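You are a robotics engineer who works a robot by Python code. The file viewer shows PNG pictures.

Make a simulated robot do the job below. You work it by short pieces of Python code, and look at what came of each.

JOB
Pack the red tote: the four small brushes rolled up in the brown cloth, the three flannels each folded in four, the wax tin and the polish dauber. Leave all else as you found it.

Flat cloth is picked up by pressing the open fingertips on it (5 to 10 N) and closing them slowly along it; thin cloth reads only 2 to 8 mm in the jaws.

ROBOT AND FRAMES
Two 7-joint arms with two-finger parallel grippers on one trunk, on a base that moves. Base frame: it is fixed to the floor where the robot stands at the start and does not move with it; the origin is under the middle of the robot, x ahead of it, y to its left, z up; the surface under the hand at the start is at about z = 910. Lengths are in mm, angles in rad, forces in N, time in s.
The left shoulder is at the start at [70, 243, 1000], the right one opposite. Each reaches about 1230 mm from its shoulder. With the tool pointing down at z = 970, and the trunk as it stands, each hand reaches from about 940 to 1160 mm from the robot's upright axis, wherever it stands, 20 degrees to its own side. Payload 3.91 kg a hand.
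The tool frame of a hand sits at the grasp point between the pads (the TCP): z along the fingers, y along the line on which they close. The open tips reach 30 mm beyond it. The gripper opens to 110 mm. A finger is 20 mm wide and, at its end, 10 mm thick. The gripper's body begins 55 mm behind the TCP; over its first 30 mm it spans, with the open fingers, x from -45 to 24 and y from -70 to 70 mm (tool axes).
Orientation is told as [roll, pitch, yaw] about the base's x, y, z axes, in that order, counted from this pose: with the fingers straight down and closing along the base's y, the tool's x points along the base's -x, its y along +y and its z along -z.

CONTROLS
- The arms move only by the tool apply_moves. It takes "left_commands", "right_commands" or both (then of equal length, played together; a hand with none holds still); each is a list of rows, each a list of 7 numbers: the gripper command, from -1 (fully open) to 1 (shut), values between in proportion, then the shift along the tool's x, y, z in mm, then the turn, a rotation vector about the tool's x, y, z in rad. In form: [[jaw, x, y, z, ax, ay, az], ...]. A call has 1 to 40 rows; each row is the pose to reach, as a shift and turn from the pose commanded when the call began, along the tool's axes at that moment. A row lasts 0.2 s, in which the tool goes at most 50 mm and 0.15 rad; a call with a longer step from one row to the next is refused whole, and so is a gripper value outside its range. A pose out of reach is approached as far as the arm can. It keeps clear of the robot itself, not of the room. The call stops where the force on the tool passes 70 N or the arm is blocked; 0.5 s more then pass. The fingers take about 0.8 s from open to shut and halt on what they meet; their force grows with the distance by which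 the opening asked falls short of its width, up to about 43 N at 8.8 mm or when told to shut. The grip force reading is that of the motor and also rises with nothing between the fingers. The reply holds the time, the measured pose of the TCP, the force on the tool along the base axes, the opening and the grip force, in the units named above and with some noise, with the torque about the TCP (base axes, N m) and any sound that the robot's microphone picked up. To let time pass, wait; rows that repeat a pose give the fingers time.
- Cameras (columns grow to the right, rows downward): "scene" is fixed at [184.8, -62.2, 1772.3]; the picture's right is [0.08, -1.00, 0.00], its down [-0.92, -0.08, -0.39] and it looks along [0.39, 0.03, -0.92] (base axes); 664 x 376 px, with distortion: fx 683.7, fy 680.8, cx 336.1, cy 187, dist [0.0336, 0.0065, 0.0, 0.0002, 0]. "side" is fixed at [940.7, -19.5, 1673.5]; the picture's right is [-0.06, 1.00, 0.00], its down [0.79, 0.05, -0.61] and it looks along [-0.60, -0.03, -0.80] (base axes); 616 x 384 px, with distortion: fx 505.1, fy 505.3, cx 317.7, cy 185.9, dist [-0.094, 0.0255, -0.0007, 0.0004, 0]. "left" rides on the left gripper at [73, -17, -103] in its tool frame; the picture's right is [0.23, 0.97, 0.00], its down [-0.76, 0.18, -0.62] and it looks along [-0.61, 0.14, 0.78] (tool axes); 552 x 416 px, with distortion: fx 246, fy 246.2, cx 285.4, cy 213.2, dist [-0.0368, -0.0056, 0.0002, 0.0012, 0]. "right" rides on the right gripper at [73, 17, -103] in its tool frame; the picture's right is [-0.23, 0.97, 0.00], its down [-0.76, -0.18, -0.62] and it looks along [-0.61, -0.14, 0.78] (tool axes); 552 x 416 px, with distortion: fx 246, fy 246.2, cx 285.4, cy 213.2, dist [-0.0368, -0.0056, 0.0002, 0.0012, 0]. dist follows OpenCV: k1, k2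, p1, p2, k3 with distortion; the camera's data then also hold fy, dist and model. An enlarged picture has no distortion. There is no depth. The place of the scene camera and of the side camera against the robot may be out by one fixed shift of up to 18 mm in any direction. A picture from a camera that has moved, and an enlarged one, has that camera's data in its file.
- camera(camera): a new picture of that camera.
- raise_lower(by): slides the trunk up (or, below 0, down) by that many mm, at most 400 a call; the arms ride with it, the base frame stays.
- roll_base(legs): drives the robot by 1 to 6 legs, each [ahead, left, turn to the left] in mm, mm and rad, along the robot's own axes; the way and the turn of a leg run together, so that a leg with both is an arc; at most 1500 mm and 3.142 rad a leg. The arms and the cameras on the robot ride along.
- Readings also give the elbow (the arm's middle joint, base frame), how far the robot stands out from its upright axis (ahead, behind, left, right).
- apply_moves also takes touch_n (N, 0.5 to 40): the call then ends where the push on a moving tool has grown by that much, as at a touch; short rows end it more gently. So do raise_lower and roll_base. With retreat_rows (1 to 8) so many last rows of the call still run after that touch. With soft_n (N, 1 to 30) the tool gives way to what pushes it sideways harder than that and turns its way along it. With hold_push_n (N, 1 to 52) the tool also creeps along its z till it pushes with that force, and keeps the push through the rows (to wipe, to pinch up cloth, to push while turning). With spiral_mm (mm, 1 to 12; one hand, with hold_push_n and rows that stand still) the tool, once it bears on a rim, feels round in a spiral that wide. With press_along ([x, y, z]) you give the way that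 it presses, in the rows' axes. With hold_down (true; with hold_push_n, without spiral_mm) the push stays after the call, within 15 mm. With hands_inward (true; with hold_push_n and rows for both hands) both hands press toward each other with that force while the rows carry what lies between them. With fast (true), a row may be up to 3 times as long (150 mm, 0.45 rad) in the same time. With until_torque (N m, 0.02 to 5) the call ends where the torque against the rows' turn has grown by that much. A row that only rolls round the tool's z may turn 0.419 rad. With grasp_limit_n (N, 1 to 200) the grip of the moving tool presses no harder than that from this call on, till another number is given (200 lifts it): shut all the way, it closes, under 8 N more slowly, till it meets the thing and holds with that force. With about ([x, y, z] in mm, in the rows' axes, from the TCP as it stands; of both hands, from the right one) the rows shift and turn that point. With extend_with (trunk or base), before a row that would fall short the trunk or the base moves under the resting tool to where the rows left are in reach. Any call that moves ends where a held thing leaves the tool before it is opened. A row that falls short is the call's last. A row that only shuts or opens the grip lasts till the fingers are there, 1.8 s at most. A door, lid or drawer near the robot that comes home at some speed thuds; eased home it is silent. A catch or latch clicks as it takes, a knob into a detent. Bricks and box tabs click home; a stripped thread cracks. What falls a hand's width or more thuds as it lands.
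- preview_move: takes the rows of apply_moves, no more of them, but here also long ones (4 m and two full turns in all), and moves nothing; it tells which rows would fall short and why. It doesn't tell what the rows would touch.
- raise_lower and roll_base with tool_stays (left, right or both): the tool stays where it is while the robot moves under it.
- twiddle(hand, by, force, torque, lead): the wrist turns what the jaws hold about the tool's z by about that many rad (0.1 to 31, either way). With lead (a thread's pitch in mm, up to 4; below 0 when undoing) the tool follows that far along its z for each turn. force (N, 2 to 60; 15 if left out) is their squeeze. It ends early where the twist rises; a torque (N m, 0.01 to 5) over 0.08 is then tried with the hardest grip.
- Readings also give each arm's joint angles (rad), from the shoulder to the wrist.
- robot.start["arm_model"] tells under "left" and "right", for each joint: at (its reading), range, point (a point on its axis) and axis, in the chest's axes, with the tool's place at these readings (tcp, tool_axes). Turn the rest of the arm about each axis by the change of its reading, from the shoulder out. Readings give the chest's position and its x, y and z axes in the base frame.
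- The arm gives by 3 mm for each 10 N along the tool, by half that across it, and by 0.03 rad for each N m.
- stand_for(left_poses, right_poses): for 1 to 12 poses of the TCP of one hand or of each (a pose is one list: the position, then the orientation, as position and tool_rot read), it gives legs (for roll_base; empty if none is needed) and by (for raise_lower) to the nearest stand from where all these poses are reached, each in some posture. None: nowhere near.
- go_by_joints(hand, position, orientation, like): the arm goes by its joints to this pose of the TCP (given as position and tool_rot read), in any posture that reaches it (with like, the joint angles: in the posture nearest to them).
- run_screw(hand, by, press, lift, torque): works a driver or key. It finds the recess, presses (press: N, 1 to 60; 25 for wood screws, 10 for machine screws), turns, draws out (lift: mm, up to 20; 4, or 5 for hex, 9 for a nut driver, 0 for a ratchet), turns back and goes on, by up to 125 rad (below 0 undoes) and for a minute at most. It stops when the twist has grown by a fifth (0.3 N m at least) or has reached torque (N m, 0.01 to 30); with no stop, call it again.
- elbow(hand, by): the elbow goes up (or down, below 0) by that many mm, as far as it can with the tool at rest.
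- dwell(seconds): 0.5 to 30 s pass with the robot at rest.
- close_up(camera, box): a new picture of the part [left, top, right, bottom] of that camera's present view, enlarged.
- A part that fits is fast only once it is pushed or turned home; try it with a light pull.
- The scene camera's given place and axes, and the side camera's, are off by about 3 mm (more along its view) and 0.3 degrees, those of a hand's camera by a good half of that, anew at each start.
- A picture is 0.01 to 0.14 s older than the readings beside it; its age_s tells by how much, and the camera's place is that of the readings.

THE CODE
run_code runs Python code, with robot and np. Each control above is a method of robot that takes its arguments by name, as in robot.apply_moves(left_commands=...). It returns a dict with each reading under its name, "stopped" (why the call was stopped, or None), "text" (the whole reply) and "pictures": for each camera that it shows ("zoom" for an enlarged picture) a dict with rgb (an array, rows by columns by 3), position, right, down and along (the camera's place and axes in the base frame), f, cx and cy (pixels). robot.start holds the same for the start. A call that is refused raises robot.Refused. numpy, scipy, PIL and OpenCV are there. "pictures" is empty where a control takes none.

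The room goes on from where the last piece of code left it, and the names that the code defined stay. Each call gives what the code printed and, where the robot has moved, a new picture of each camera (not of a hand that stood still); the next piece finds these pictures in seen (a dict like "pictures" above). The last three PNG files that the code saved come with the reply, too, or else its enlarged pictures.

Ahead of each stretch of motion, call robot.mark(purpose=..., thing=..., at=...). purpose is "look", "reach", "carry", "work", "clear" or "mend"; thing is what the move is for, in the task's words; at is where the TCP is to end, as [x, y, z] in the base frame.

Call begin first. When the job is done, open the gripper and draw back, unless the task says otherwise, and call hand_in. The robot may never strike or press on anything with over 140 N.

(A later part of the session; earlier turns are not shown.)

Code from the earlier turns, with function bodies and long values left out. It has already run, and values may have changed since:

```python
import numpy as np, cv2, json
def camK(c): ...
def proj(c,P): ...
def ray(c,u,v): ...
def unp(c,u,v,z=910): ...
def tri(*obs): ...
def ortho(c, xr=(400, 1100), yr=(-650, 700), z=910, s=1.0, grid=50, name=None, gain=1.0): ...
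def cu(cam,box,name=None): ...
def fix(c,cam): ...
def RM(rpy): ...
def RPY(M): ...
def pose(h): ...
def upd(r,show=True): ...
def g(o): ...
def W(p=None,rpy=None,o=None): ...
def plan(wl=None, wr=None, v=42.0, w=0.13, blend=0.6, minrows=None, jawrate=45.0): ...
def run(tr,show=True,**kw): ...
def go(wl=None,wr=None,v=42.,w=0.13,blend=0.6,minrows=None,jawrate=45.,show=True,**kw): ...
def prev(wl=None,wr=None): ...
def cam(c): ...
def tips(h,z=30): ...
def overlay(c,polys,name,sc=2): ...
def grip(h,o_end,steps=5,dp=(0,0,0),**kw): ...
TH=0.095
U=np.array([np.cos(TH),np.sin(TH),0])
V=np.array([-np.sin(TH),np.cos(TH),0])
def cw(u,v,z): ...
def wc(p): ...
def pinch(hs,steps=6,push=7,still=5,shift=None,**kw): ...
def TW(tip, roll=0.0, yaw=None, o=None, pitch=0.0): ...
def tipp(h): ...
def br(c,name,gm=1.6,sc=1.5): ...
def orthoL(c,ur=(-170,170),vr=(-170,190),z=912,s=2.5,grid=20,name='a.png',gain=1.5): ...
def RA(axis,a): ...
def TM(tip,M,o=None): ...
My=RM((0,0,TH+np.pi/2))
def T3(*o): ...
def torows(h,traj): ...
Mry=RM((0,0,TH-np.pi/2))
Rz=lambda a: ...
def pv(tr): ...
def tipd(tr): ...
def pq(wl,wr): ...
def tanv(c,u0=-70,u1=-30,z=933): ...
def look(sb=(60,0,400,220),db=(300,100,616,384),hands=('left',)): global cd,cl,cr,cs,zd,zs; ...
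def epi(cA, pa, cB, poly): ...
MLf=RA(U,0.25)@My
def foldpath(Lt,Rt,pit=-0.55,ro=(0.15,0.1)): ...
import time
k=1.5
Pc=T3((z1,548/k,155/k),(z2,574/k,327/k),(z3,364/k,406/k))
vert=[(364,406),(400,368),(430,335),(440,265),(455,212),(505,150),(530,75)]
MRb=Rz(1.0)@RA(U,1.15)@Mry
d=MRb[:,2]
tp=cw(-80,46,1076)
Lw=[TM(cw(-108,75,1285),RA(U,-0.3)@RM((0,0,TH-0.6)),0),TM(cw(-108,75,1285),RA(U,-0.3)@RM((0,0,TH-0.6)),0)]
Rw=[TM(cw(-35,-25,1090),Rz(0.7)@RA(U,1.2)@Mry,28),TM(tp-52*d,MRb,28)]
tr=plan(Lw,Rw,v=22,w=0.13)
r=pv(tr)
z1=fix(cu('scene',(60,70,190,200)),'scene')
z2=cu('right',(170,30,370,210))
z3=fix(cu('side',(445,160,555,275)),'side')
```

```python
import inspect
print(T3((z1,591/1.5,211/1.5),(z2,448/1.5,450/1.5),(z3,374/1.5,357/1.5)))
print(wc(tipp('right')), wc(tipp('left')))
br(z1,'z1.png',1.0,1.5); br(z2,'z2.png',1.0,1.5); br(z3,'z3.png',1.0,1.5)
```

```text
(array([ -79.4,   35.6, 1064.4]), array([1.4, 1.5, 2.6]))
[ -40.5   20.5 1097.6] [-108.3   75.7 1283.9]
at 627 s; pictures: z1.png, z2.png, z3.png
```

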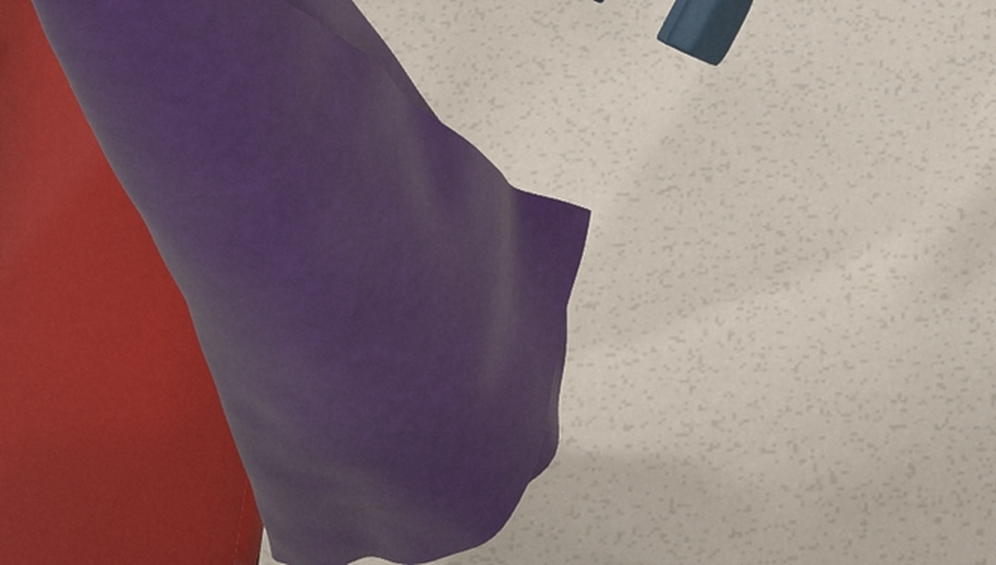

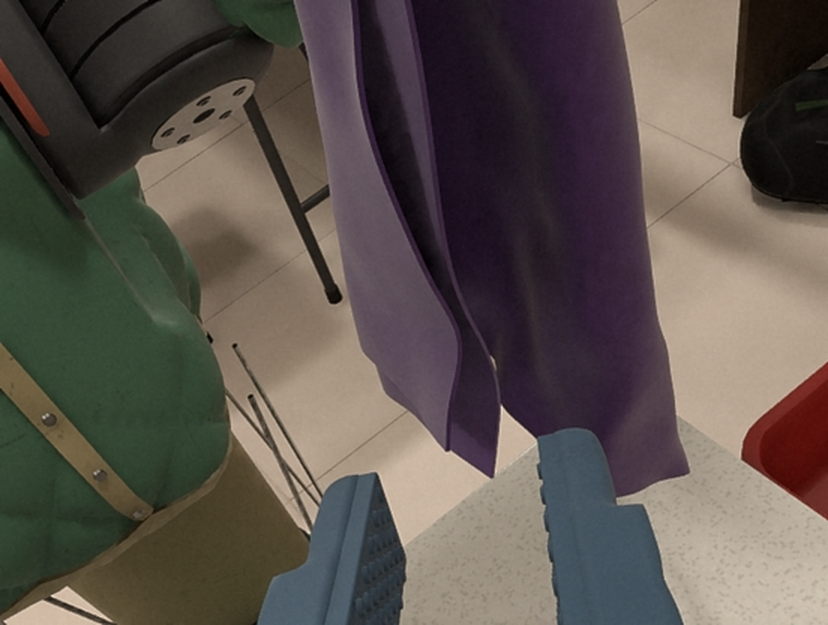

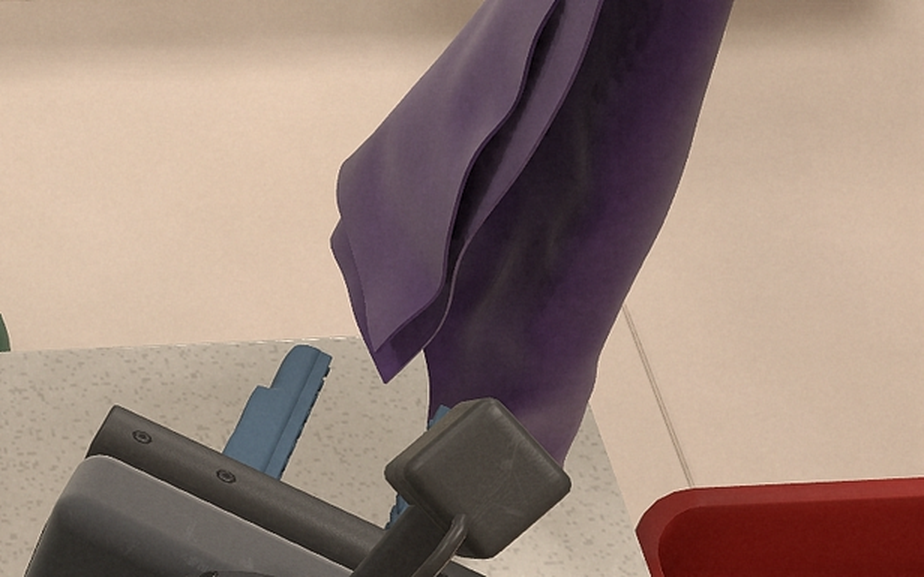

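```python
p,M=pose('right'); t=tipp('right')
def inT(w): return np.round(M.T@(cw(*w)-t),1)
A=T3((z1,591/1.5,211/1.5),(z2,448/1.5,450/1.5),(z3,374/1.5,357/1.5))[0]
B,rb=T3((z2,493/1.5,477/1.5),(z3,386/1.5,383/1.5))
print(A,inT(A)); print(B,rb,inT(B))
for a,b in (((459,345),(445,287)),((385,390),(340,217))):
    w,r=T3((z2,a[0]/1.5,a[1]/1.5),(z3,b[0]/1.5,b[1]/1.5)); print(w,r,inT(w))
w,r=T3((z1,513/1.5,187/1.5),(z2,459/1.5,345/1.5),(z3,445/1.5,287/1.5)); print(w,r,inT(w))
w,r=T3((z1,567/1.5,305/1.5),(z2,412/1.5,410/1.5),(z3,360/1.5,290/1.5)); print(w,r,inT(w))
print(np.round(np.array([[M[:,i]@U,M[:,i]@V,M[2,i]] for i in range(3)]),2))
```

```text
[ -79.4   35.6 1064.4] [-13.8  -7.9  50.8]
[ -73.4   41.5 1056. ] [1.3 1.3] [-22.3   0.3  52.5]
[ -88.2   52.3 1083.5] [3.3 3.3] [10.3  1.5 58.1]
[-153.7   52.6 1023.4] [3.8 3.8] [-22.3 -33.  133.2]
[ -85.1   49.8 1087.3] [1.3 2.7 4. ] [12.1  1.1 52.9]
[-105.    40.1 1057.8] [0.2 1.7 1.9] [-10.2 -17.7  75.5]
[[-0.34  0.22  0.91]
 [ 0.53  0.85 -0.  ]
 [-0.77  0.49 -0.4 ]]
at 627 s; pictures: none, as the robot has not moved
```

```python
A2=[(448,450),(455,400),(459,345),(450,315),(425,270),(395,210),(370,140),(358,70)]
B2=[(493,477),(497,430),(498,385),(485,345),(460,295),(440,240),(430,150),(420,70)]
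A3=[(374,357),(405,330),(437,303),(446,280),(452,230),(465,175),(490,135),(515,100),(528,60),(545,20),(557,0)]
B3=[(386,383),(420,350),(440,328),(453,295),(460,260),(485,222),(520,175),(550,125),(578,65),(598,0)]
def match(c1,pp,c2,poly):
    poly=np.array(poly,float); best=None
    for i in range(len(poly)-1):
        for f in np.linspace(0,1,15):
            q=poly[i]*(1-f)+poly[i+1]*f
            w,r=T3((c1,pp[0]/1.5,pp[1]/1.5),(c2,q[0]/1.5,q[1]/1.5))
            if best is None or r.sum()<best[1].sum(): best=(w,r,q)
    return best
for nm,P2,P3 in (('A',A2,A3),('B',B2,B3)):
    for q in P2:
        w,r,qq=match(z2,q,z3,P3); print(nm,q,np.round(qq),w,r,inT(w))
```

```text
A (448, 450) [374. 357.] [ -67.2   30.  1081.5] [0.9 0.9] [-3.6 -6.1 31.8]
A (455, 400) [396. 338.] [ -68.1   34.9 1090.8] [0.2 0.2] [ 6.3 -2.5 31.1]
A (459, 345) [426. 313.] [ -68.9   40.  1101.8] [0.1 0.1] [17.8  1.4 29.8]
A (450, 315) [435. 305.] [ -62.9   37.1 1115. ] [0.1 0.1] [27.2  2.1 18.4]
A (425, 270) [439. 298.] [ -52.3   30.  1134.8] [0. 0.] [40.1  1.7 -1.3]
A (395, 210) [445. 282.] [ -48.1   26.5 1149. ] [0. 0.] [ 50.9   1.  -12. ]
A (370, 140) [455. 218.] [ -70.2   35.9 1145.1] [0.1 0.1] [56.9 -2.8 11.3]
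A (358, 70) [474. 161.] [ -89.    46.1 1144.3] [0. 0.] [64.8 -4.2 31.1]
B (493, 477) [386. 383.] [ -73.4   41.5 1056. ] [1.3 1.3] [-22.3   0.3  52.5]
B (497, 430) [405. 364.] [ -72.6   44.7 1069.1] [0.2 0.2] [-9.9  3.4 48.1]
B (498, 385) [430. 339.] [ -73.9   48.8 1079.9] [0. 0.] [ 1.3  6.2 46.8]
B (485, 345) [441. 326.] [ -64.1   43.  1102.5] [0. 0.] [17.4  6.5 27.2]
B (460, 295) [447. 309.] [ -55.9   36.5 1123.6] [0. 0.] [32.5  5.3  9.2]
B (440, 240) [456. 278.] [ -61.4   38.4 1130.2] [0. 0.] [40.8  4.  11.7]
B (430, 150) [483. 225.] [ -74.5   47.5 1135.2] [0.1 0.1] [51.8  4.7 24.3]
B (420, 70) [505. 195.] [ -76.5   50.5 1146. ] [0. 0.] [63.   6.1 22.9]
at 627 s; pictures: none, as the robot has not moved
```

```python
print(T3((z1,591/1.5,211/1.5),(z2,493/1.5,477/1.5),(z3,386/1.5,383/1.5)))
print(T3((z1,591/1.5,211/1.5),(z2,448/1.5,450/1.5)))
print(T3((z1,591/1.5,211/1.5),(z2,493/1.5,477/1.5)))
cl=cam('left'); cs=cam('scene')
def boxat(c,w,half):
    q=proj(c,cw(*w)); H,W=c['rgb'].shape[:2]; hh=half*H/W
    x=min(max(q[0],half),W-half); y=min(max(q[1],hh),H-hh)
    return [int(x-half),int(y-hh),int(x+half),int(y+hh)]
z4=cu('left',boxat(cl,(-80,40,1070),70)); z5=fix(cu('scene',boxat(cs,(-85,40,1070),55)),'scene')
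br(z4,'z4.png',1.8,1.5); br(z5,'z5.png',1.8,1.5); br(cl,'zl.png',1.8,1.5)
```

```text
(array([ -73.9,   40.3, 1054.8]), array([3.1, 0.7, 2.8]))
(array([ -80.2,   34.4, 1064.9]), array([0.3, 0.3]))
(array([ -73.7,   39.3, 1053.7]), array([1.7, 1.7]))
at 628 s; pictures: z4.png, z5.png, zl.png
```

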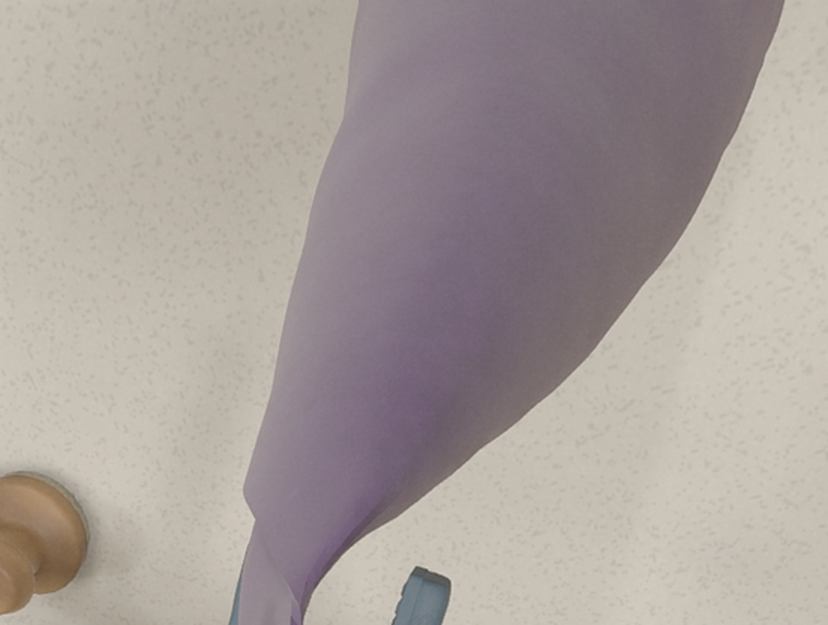

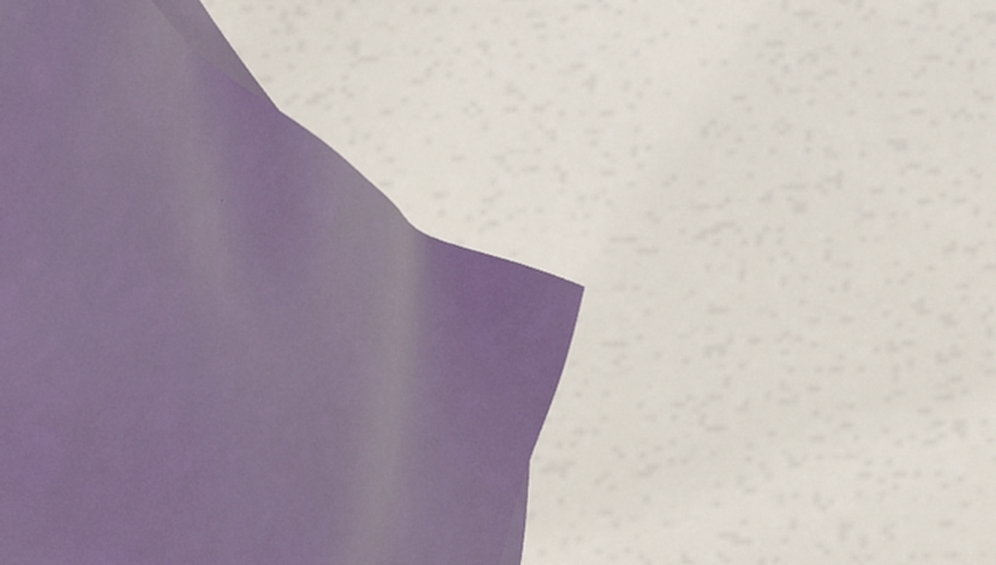

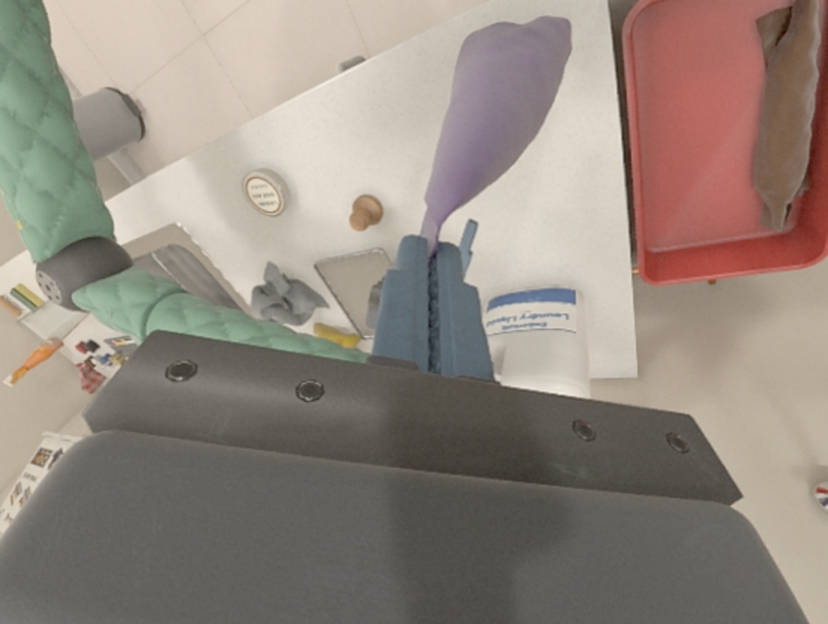

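```python
Aw=cw(-80,34.8,1064.7)
M2=M@Rz(0.3)
tip=Aw-M2@np.array([-6,7.5,8])
robot.mark(purpose='reach',thing='purple flannel',at=(tip-30*M2[:,2]).round().tolist())
r=go(None,[TM(tip,M2,20)],v=25)
def zoomAt(name,w,half):
    c=cam(name); z=cu(name,boxat(c,w,half)); return fix(z,name) if name in('scene','side') else z
z2=zoomAt('right',wc(Aw),70); z1=zoomAt('scene',wc(Aw),55); z3=zoomAt('side',wc(Aw),52)
br(z1,'z1.png',1.6,1.5); br(z2,'z2.png',1.6,1.5); br(z3,'z3.png',1.6,1.5)
```

```text
t=629.0 stop=None
 left: [525.9, 242.7, 1312.9] rot [-0.246, -0.167, -0.48] F [-0.2, 0.4, 0.3] open 1.9 grip 38.1
 right: [583.8, 176.7, 1086.9] rot [-0.594, 1.065, -1.129] F [0.1, 1.6, 2.9] open 19.6 grip 0.1
at 630 s; pictures: scene, right, side, z1.png, z2.png, z3.png
```

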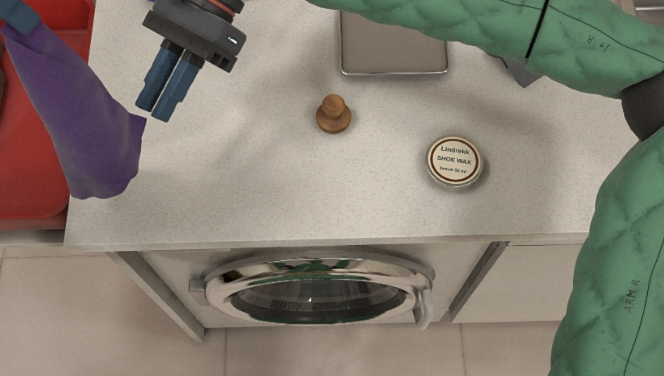

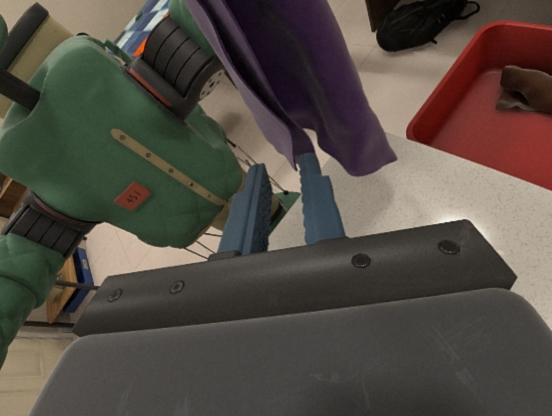

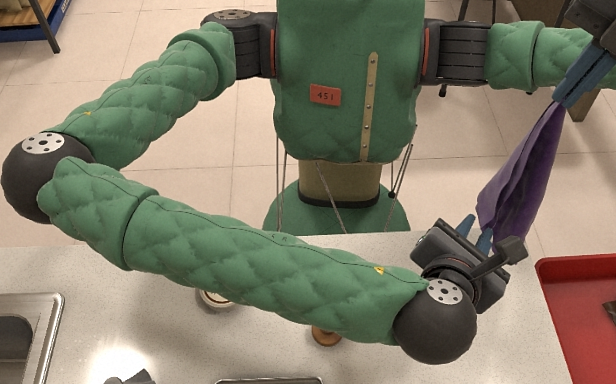

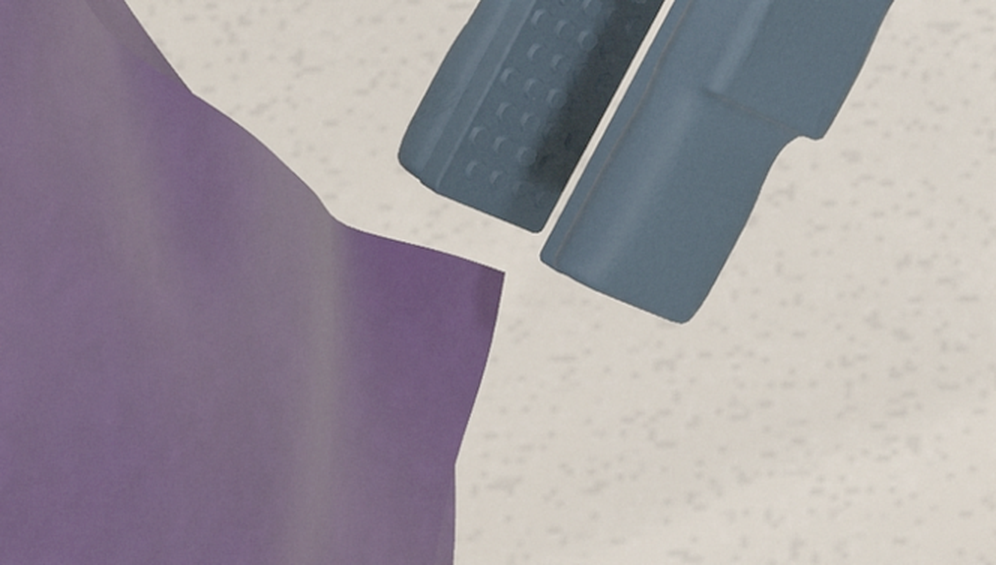

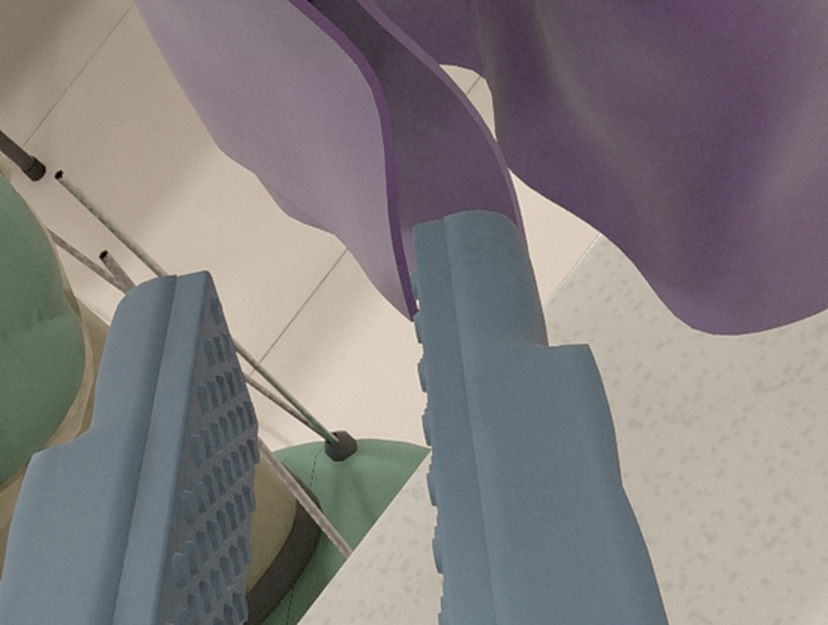

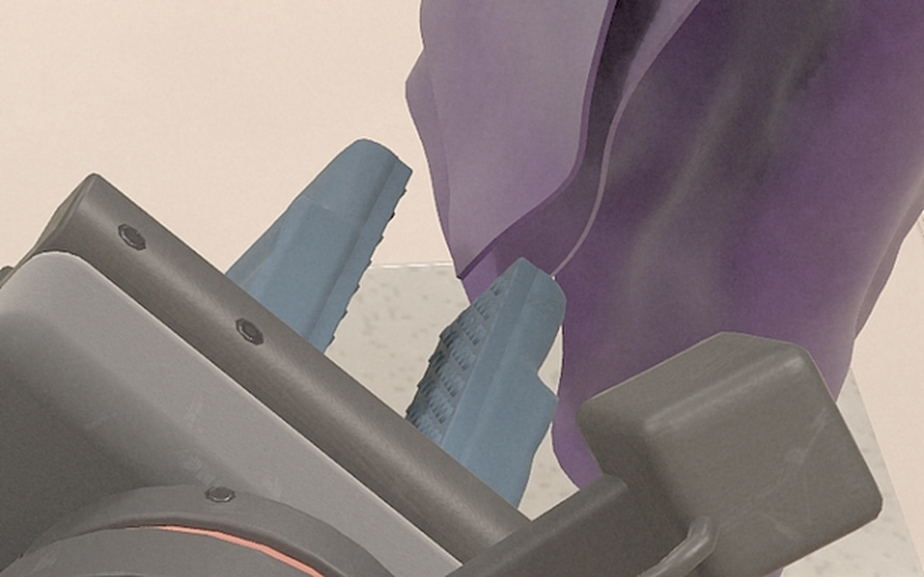

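```python
t2=tip+23*M2[:,2]
r=go(None,[TM(t2,M2,20),TM(t2,M2,0)],v=12,minrows=[2,3],blend=0.3)
z2=zoomAt('right',wc(Aw),80); z1=zoomAt('scene',wc(Aw),70); z3=zoomAt('side',wc(Aw),70)
br(z1,'z1.png',1.6,1.2); br(z2,'z2.png',1.6,1.5); br(z3,'z3.png',1.6,1.2)
```

```text
t=634.2 stop=None
 left: [525.6, 242.8, 1313.1] rot [-0.246, -0.169, -0.48] F [-0.2, 0.2, -0.3] open 1.9 grip 38.9
 right: [564.9, 186.1, 1078.2] rot [-0.594, 1.061, -1.12] F [0.2, 1.7, 2.9] open 1.6 grip 43.0
at 635 s; pictures: scene, right, side, z1.png, z2.png, z3.png
```

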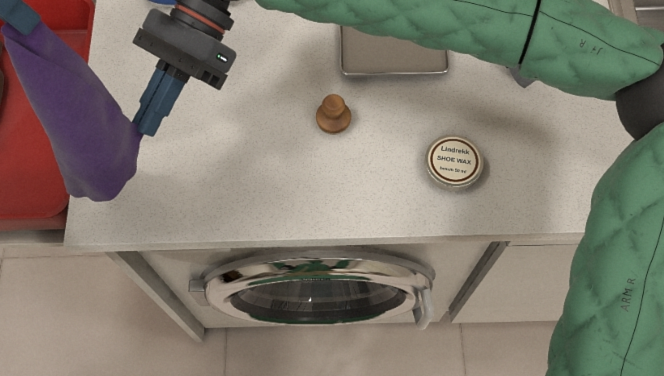

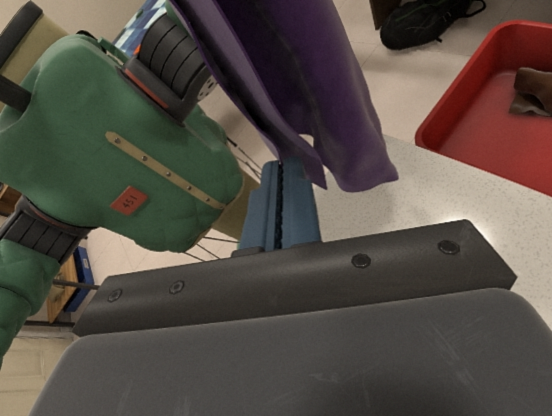

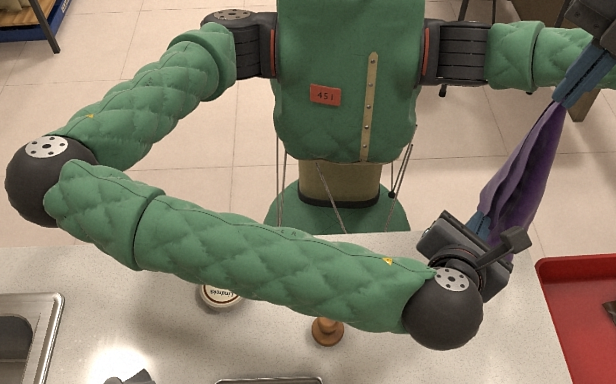

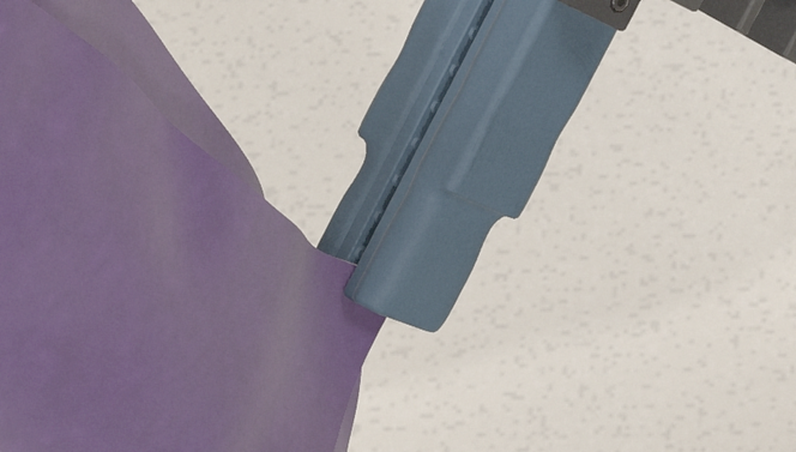

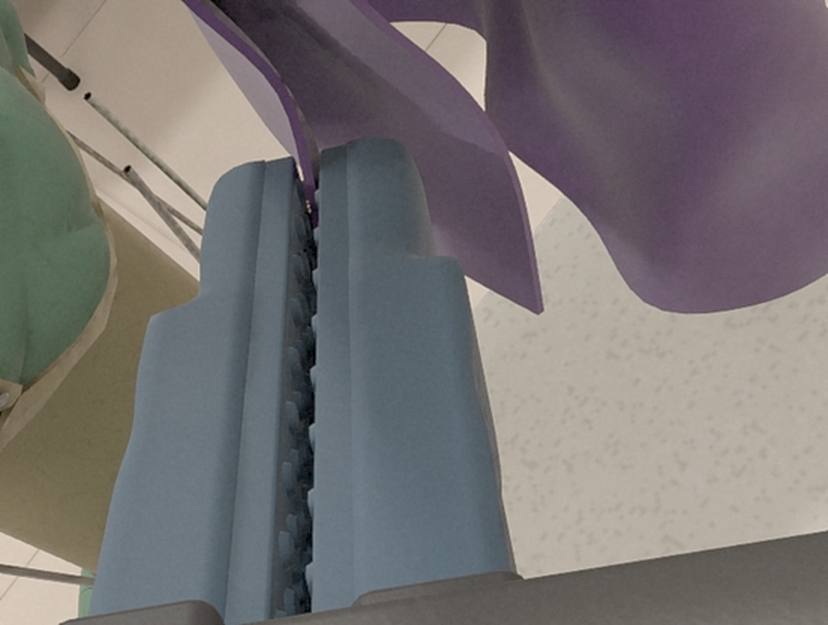

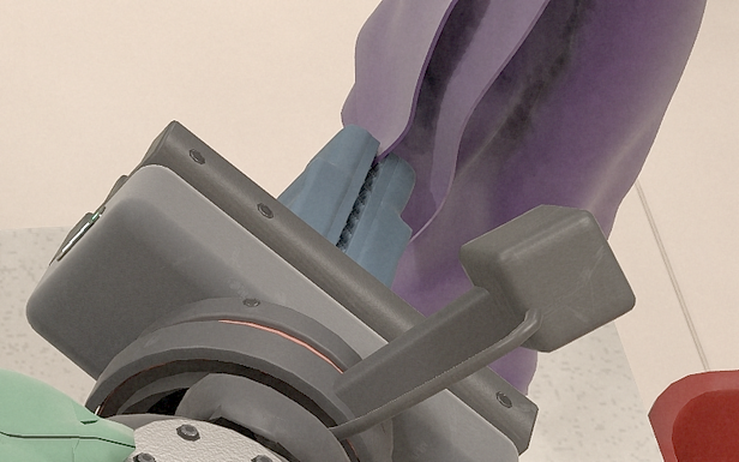

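```python
MRf=RA(U,0.25)@Mry
Lw=[TM(cw(-150,125,1258),RM(0,0,TH+0.5),0),TM(cw(-205,186,1195),MLf,0)]
Rw=[TM(cw(-135,-15,1128),Rz(0.45)@RA(U,0.65)@Mry,0),TM(cw(-205,-52,1195),MRf,0)]
tr=plan(Lw,Rw,v=35,w=0.12); print(len(tr['left']),tipd(tr)); r=pv(tr); print(r['text'] if isinstance(r,dict) else r)
```

```text
Traceback (most recent call last):
  File "code184", line 2, in <module>
    Lw=[TM(cw(-150,125,1258),RM(0,0,TH+0.5),0),TM(cw(-205,186,1195),MLf,0)]
                             ~~^^^^^^^^^^^^
TypeError: RM() takes 1 positional argument but 3 were given
at 635 s; pictures: none, as the robot has not moved
```

```python
Lw=[TM(cw(-150,125,1258),RM([0,0,TH+0.5]),0),TM(cw(-205,186,1195),MLf,0)]
Rw=[TM(cw(-135,-15,1128),Rz(0.45)@RA(U,0.65)@Mry,0),TM(cw(-205,-52,1195),MRf,0)]
print(np.round(My,2), np.round(Mry,2))
tr=plan(Lw,Rw,v=35,w=0.12); print(len(tr['left']),tipd(tr)); r=pv(tr); print(r['text'] if isinstance(r,dict) else r)
```

```text
[[ 0.09 -1.    0.  ]
 [-1.   -0.09  0.  ]
 [ 0.    0.   -1.  ]] [[-0.09  1.    0.  ]
 [ 1.    0.09  0.  ]
 [ 0.    0.   -1.  ]]
21 [221. 216. 210. 204. 199. 195. 193. 191. 190. 191. 191. 190. 191. 194.
 198. 204. 211. 220. 229. 236. 238.]
every row is in reach
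every row is in reach
at 635 s; pictures: scene, side
```

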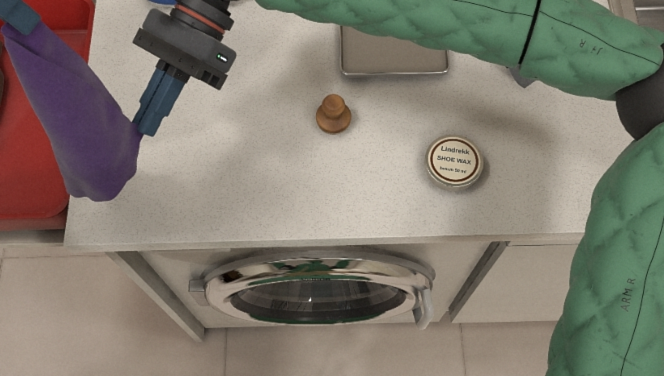

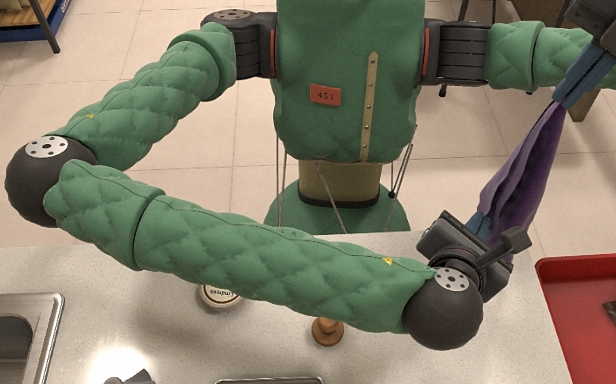

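```python
def handpts(h,p,M):
    s=-17 if h=='left' else 17
    pts=[(x,y,z) for x in(-45,-10,24) for y in(-70,-35,0,35,70) for z in(-55,-85)]+[(x,y,z) for x in(-45,0,45) for y in(-45,0,45) for z in(-120,-170,-220)]+[(73+a,s+b,-103+c) for a in(-20,20) for b in(-20,20) for c in(-25,5)]+[(0,0,z) for z in(30,0,-30)]
    return p+np.array(pts,float)@M.T
def hclear(tr):
    return np.round([np.min(np.linalg.norm(handpts('left',a[0],a[1])[:,None]-handpts('right',b[0],b[1])[None],axis=2)) for a,b in zip(tr['left'],tr['right'])])
hc=hclear(tr); print(hc)
if hc.min()>25:
    robot.mark(purpose='work',thing='purple flannel',at=Lw[-1][0].round().tolist())
    r=run(tr)
```

```text
[137. 131. 124. 120. 118. 119. 112. 102.  99.  93.  83.  75.  72.  75.
  60.  49.  47.  47.  46.  51.  53.]
t=639.4 stop=None
 left: [419.8, 327.4, 1224.6] rot [0.002, -0.25, 1.665] F [0.0, 0.2, 0.4] open 1.9 grip 38.0
 right: [441.5, 91.4, 1223.7] rot [0.004, 0.249, -1.48] F [-0.6, -0.6, -0.4] open 1.6 grip 42.9
at 639 s; pictures: scene, right, left, side
```

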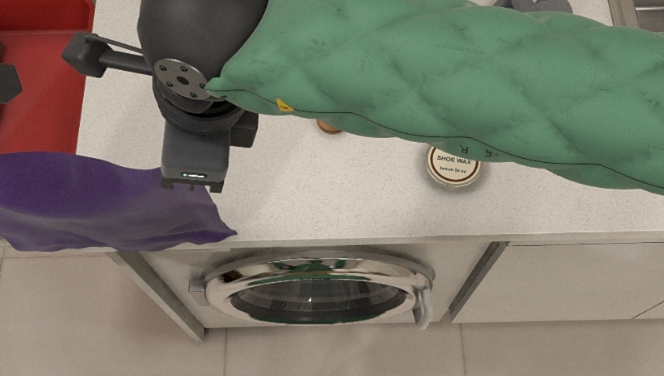

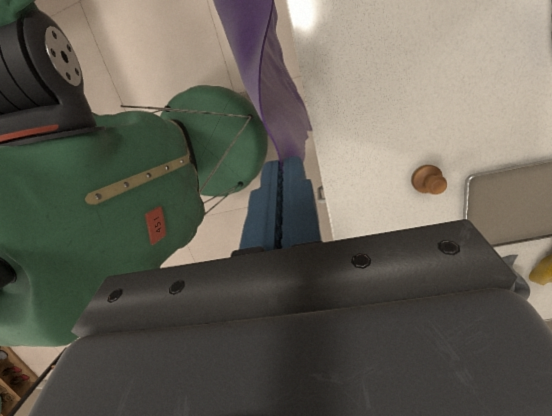

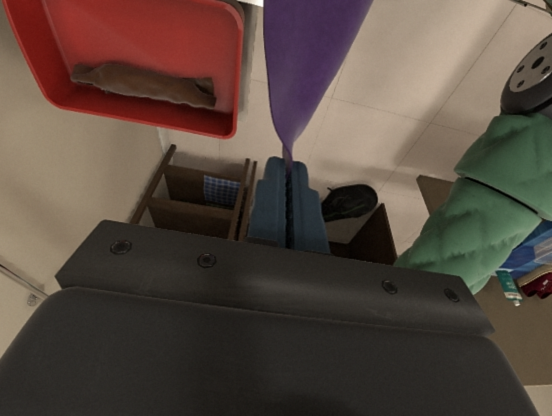

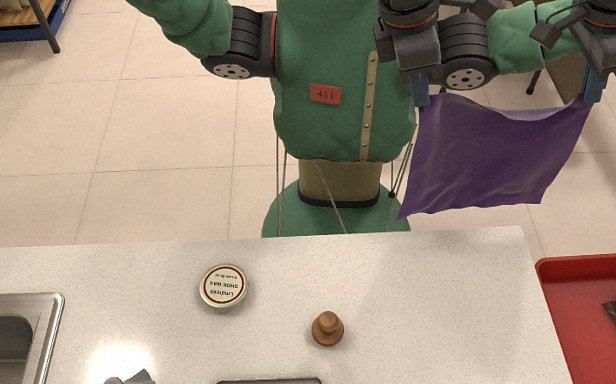

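```python
zd=fix(cu('side',[380,60,616,230]),'side'); br(zd,'zd.png',1.8,1.5)
zs=fix(cu('scene',[0,120,270,273]),'scene'); br(zs,'zs.png',1.8,1.5)
cr=cam('right'); cl=cam('left')
print(wc(tipp('left')),wc(tipp('right')))
```

```text
[-205.2  186.1 1195.5] [-205.8  -50.9 1194.6]
at 640 s; pictures: zd.png, zs.png
```

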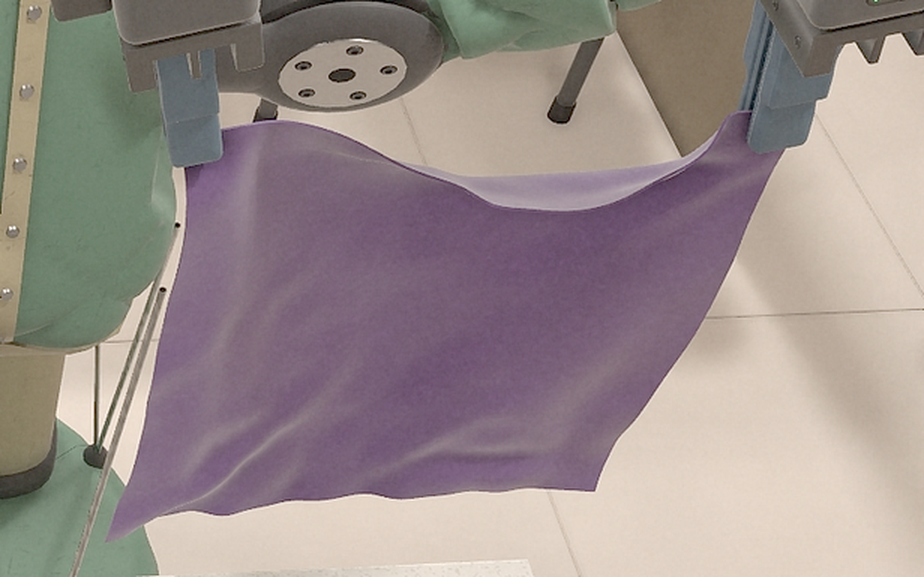

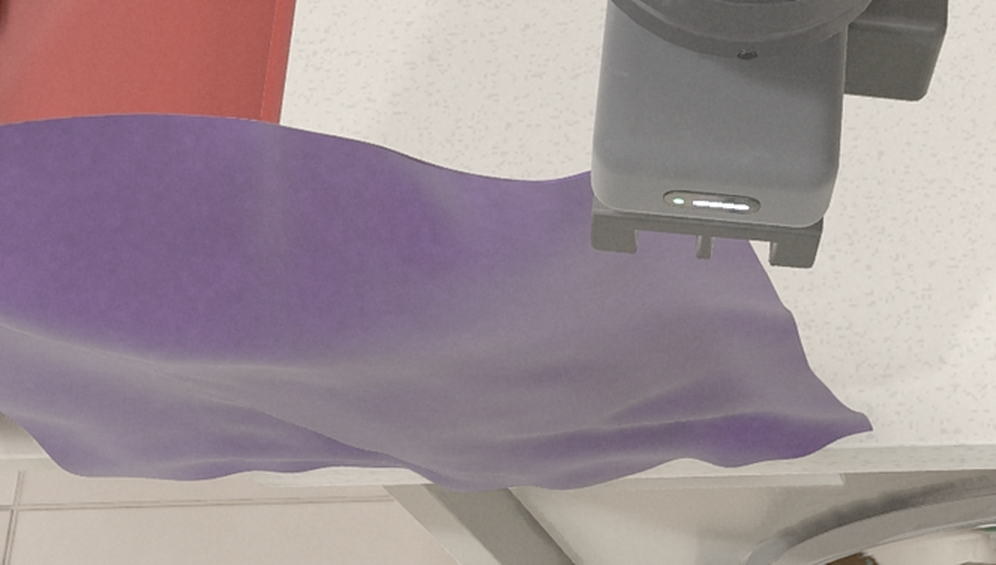

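```python
print(T3((zd,107/1.5,541/1.5),(zs,872/1.5,430/1.5)))
print(T3((zd,595/1.5,491/1.5),(zs,72/1.5,473/1.5)))
def onplane_u(c,px,py,u0):
    a=wc(unp(c,px,py,900)); b=wc(unp(c,px,py,1300)); f=(u0-a[0])/(b[0]-a[0]); return np.round(a+(b-a)*f,1)
for q in ((595,491),(620,430),(700,330),(783,152),(748,112),(187,168),(222,130),(150,400)):
    print(q,onplane_u(zd,q[0]/1.5,q[1]/1.5,-207))
```

```text
(array([-184.7,  -60.5,  938.8]), array([0.1, 0.1]))
(array([-201.1,  207.1,  948.6]), array([4.2, 4.2]))
(595, 491) [-207.   208.   938.5]
(620, 430) [-207.   201.3  993.4]
(700, 330) [-207.   210.6 1072. ]
(783, 152) [-207.   198.4 1187.7]
(748, 112) [-207.   173.3 1210.8]
(187, 168) [-207.   -54.5 1187.7]
(222, 130) [-207.   -43.5 1208.5]
(150, 400) [-207.   -47.5 1030.5]
at 640 s; pictures: none, as the robot has not moved
```

```python
path=[(-212,1135),(-150,1120),(-40,1075),(70,1030)]
Lw=[TM(cw(u,183,z),RA(U,a)@My,0) for (u,z),a in zip(path,(0.2,0.18,0.15,0.1))]
Rw=[TM(cw(u,-66,z),RA(U,a)@Mry,0) for (u,z),a in zip(path,(0.2,0.18,0.15,0.1))]
tr=plan(Lw,Rw,v=32); print(len(tr['left']),tipd(tr)); r=pv(tr)
if 'every row' in r['text']:
    robot.mark(purpose='work',thing='purple flannel',at=Lw[-1][0].round().tolist())
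    r=run(tr)
    zs=fix(cu('scene',[0,20,360,224]),'scene'); zd=fix(cu('side',[340,180,616,384]),'side')
    orthoL(zs,(-190,110),(-110,230),912,2.5,20,'a.png',1.8); br(zd,'zd.png',1.8,1.5)
```

```text
14 [238. 242. 247. 249. 249. 249. 249. 249. 249. 249. 249. 249. 249. 249.]
every row is in reach
t=643.8 stop=None
 left: [693.7, 354.5, 1060.0] rot [-0.002, -0.106, 1.662] F [-0.3, 0.2, 0.0] open 1.9 grip 38.5
 right: [717.4, 107.4, 1060.4] rot [0.002, 0.105, -1.478] F [-0.2, -0.4, -0.5] open 1.6 grip 42.7
at 644 s; pictures: scene, right, left, side, a.png, zd.png
```

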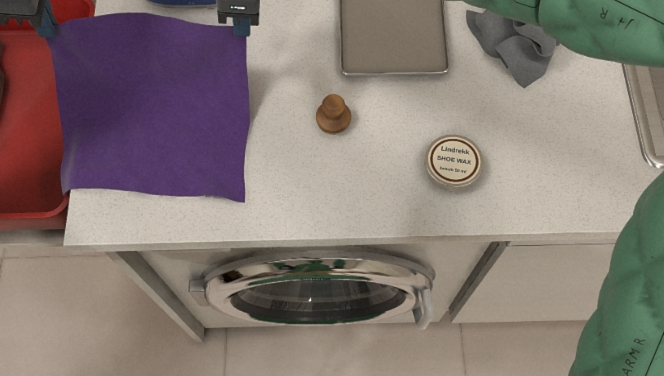

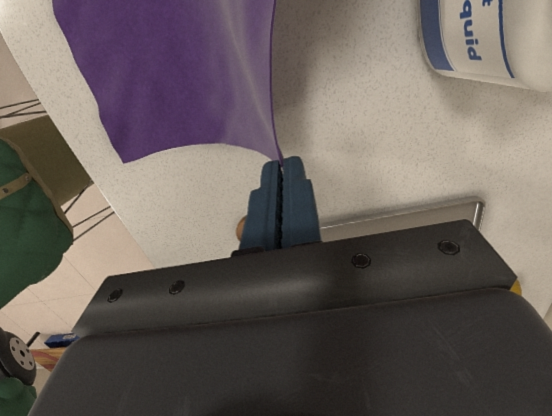

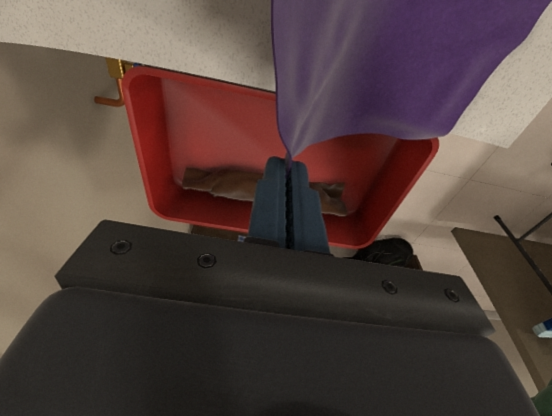

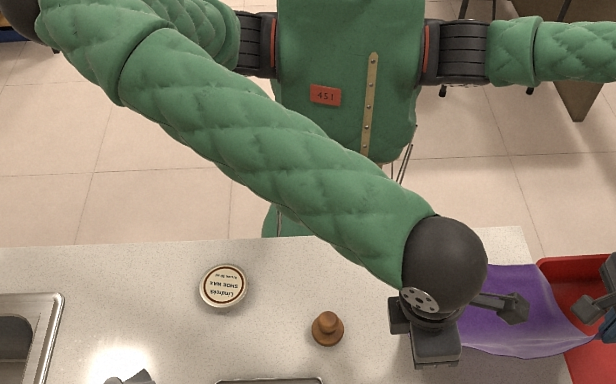

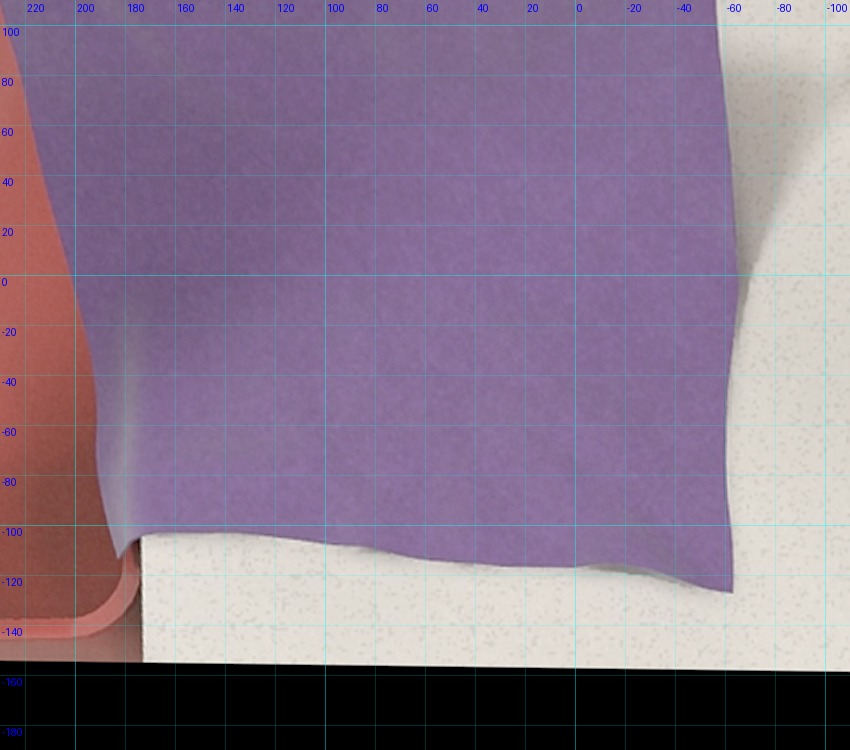

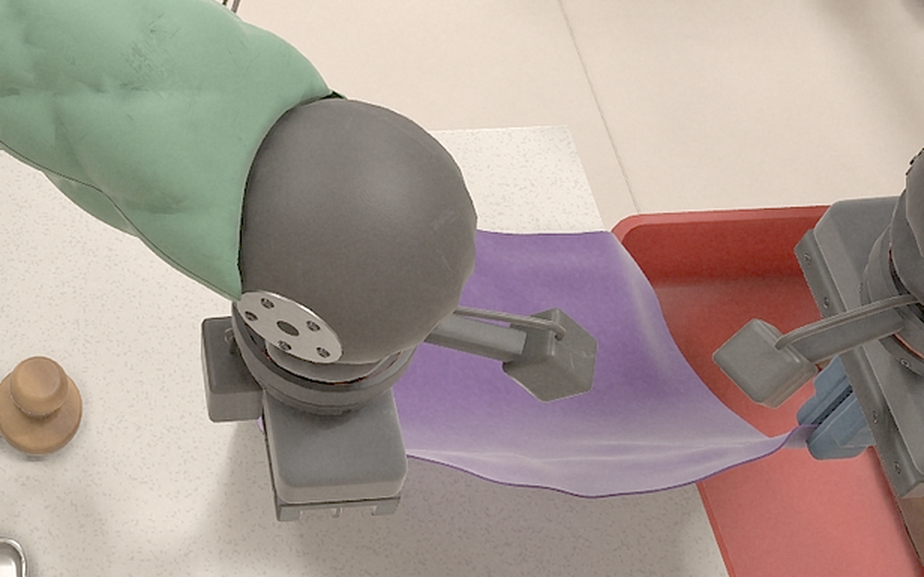

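```python
Lw,Rw=foldpath((-95,184,923),(-113,-59,923),pit=-0.36,ro=(0.05,0.05))
tr=plan(Lw,Rw,v=28); print(len(tr['left']),tipd(tr),hclear(tr)); r=pv(tr)
if 'every row' in r['text']:
    robot.mark(purpose='work',thing='purple flannel',at=Lw[-1][0].round().tolist())
    r=run(tr)
    zs=fix(cu('scene',[0,40,360,244]),'scene'); zd=fix(cu('side',[340,180,616,384]),'side')
    orthoL(zs,(-170,90),(-110,230),912,2.5,20,'a.png',1.8); br(zd,'zd.png',1.8,1.5)
```

```text
11 [248. 247. 247. 246. 245. 244. 244. 244. 244. 244. 244.] [61. 61. 61. 61. 61. 60. 60. 60. 60. 60. 60.]
every row is in reach
t=646.6 stop=None
 left: [518.2, 339.8, 950.9] rot [-0.356, -0.04, 1.684] F [0.2, 0.4, 0.2] open 1.9 grip 38.2
 right: [523.4, 95.9, 950.9] rot [0.354, 0.042, -1.454] F [0.6, -0.5, -0.5] open 1.6 grip 42.9
at 647 s; pictures: scene, right, left, side, a.png, zd.png
```

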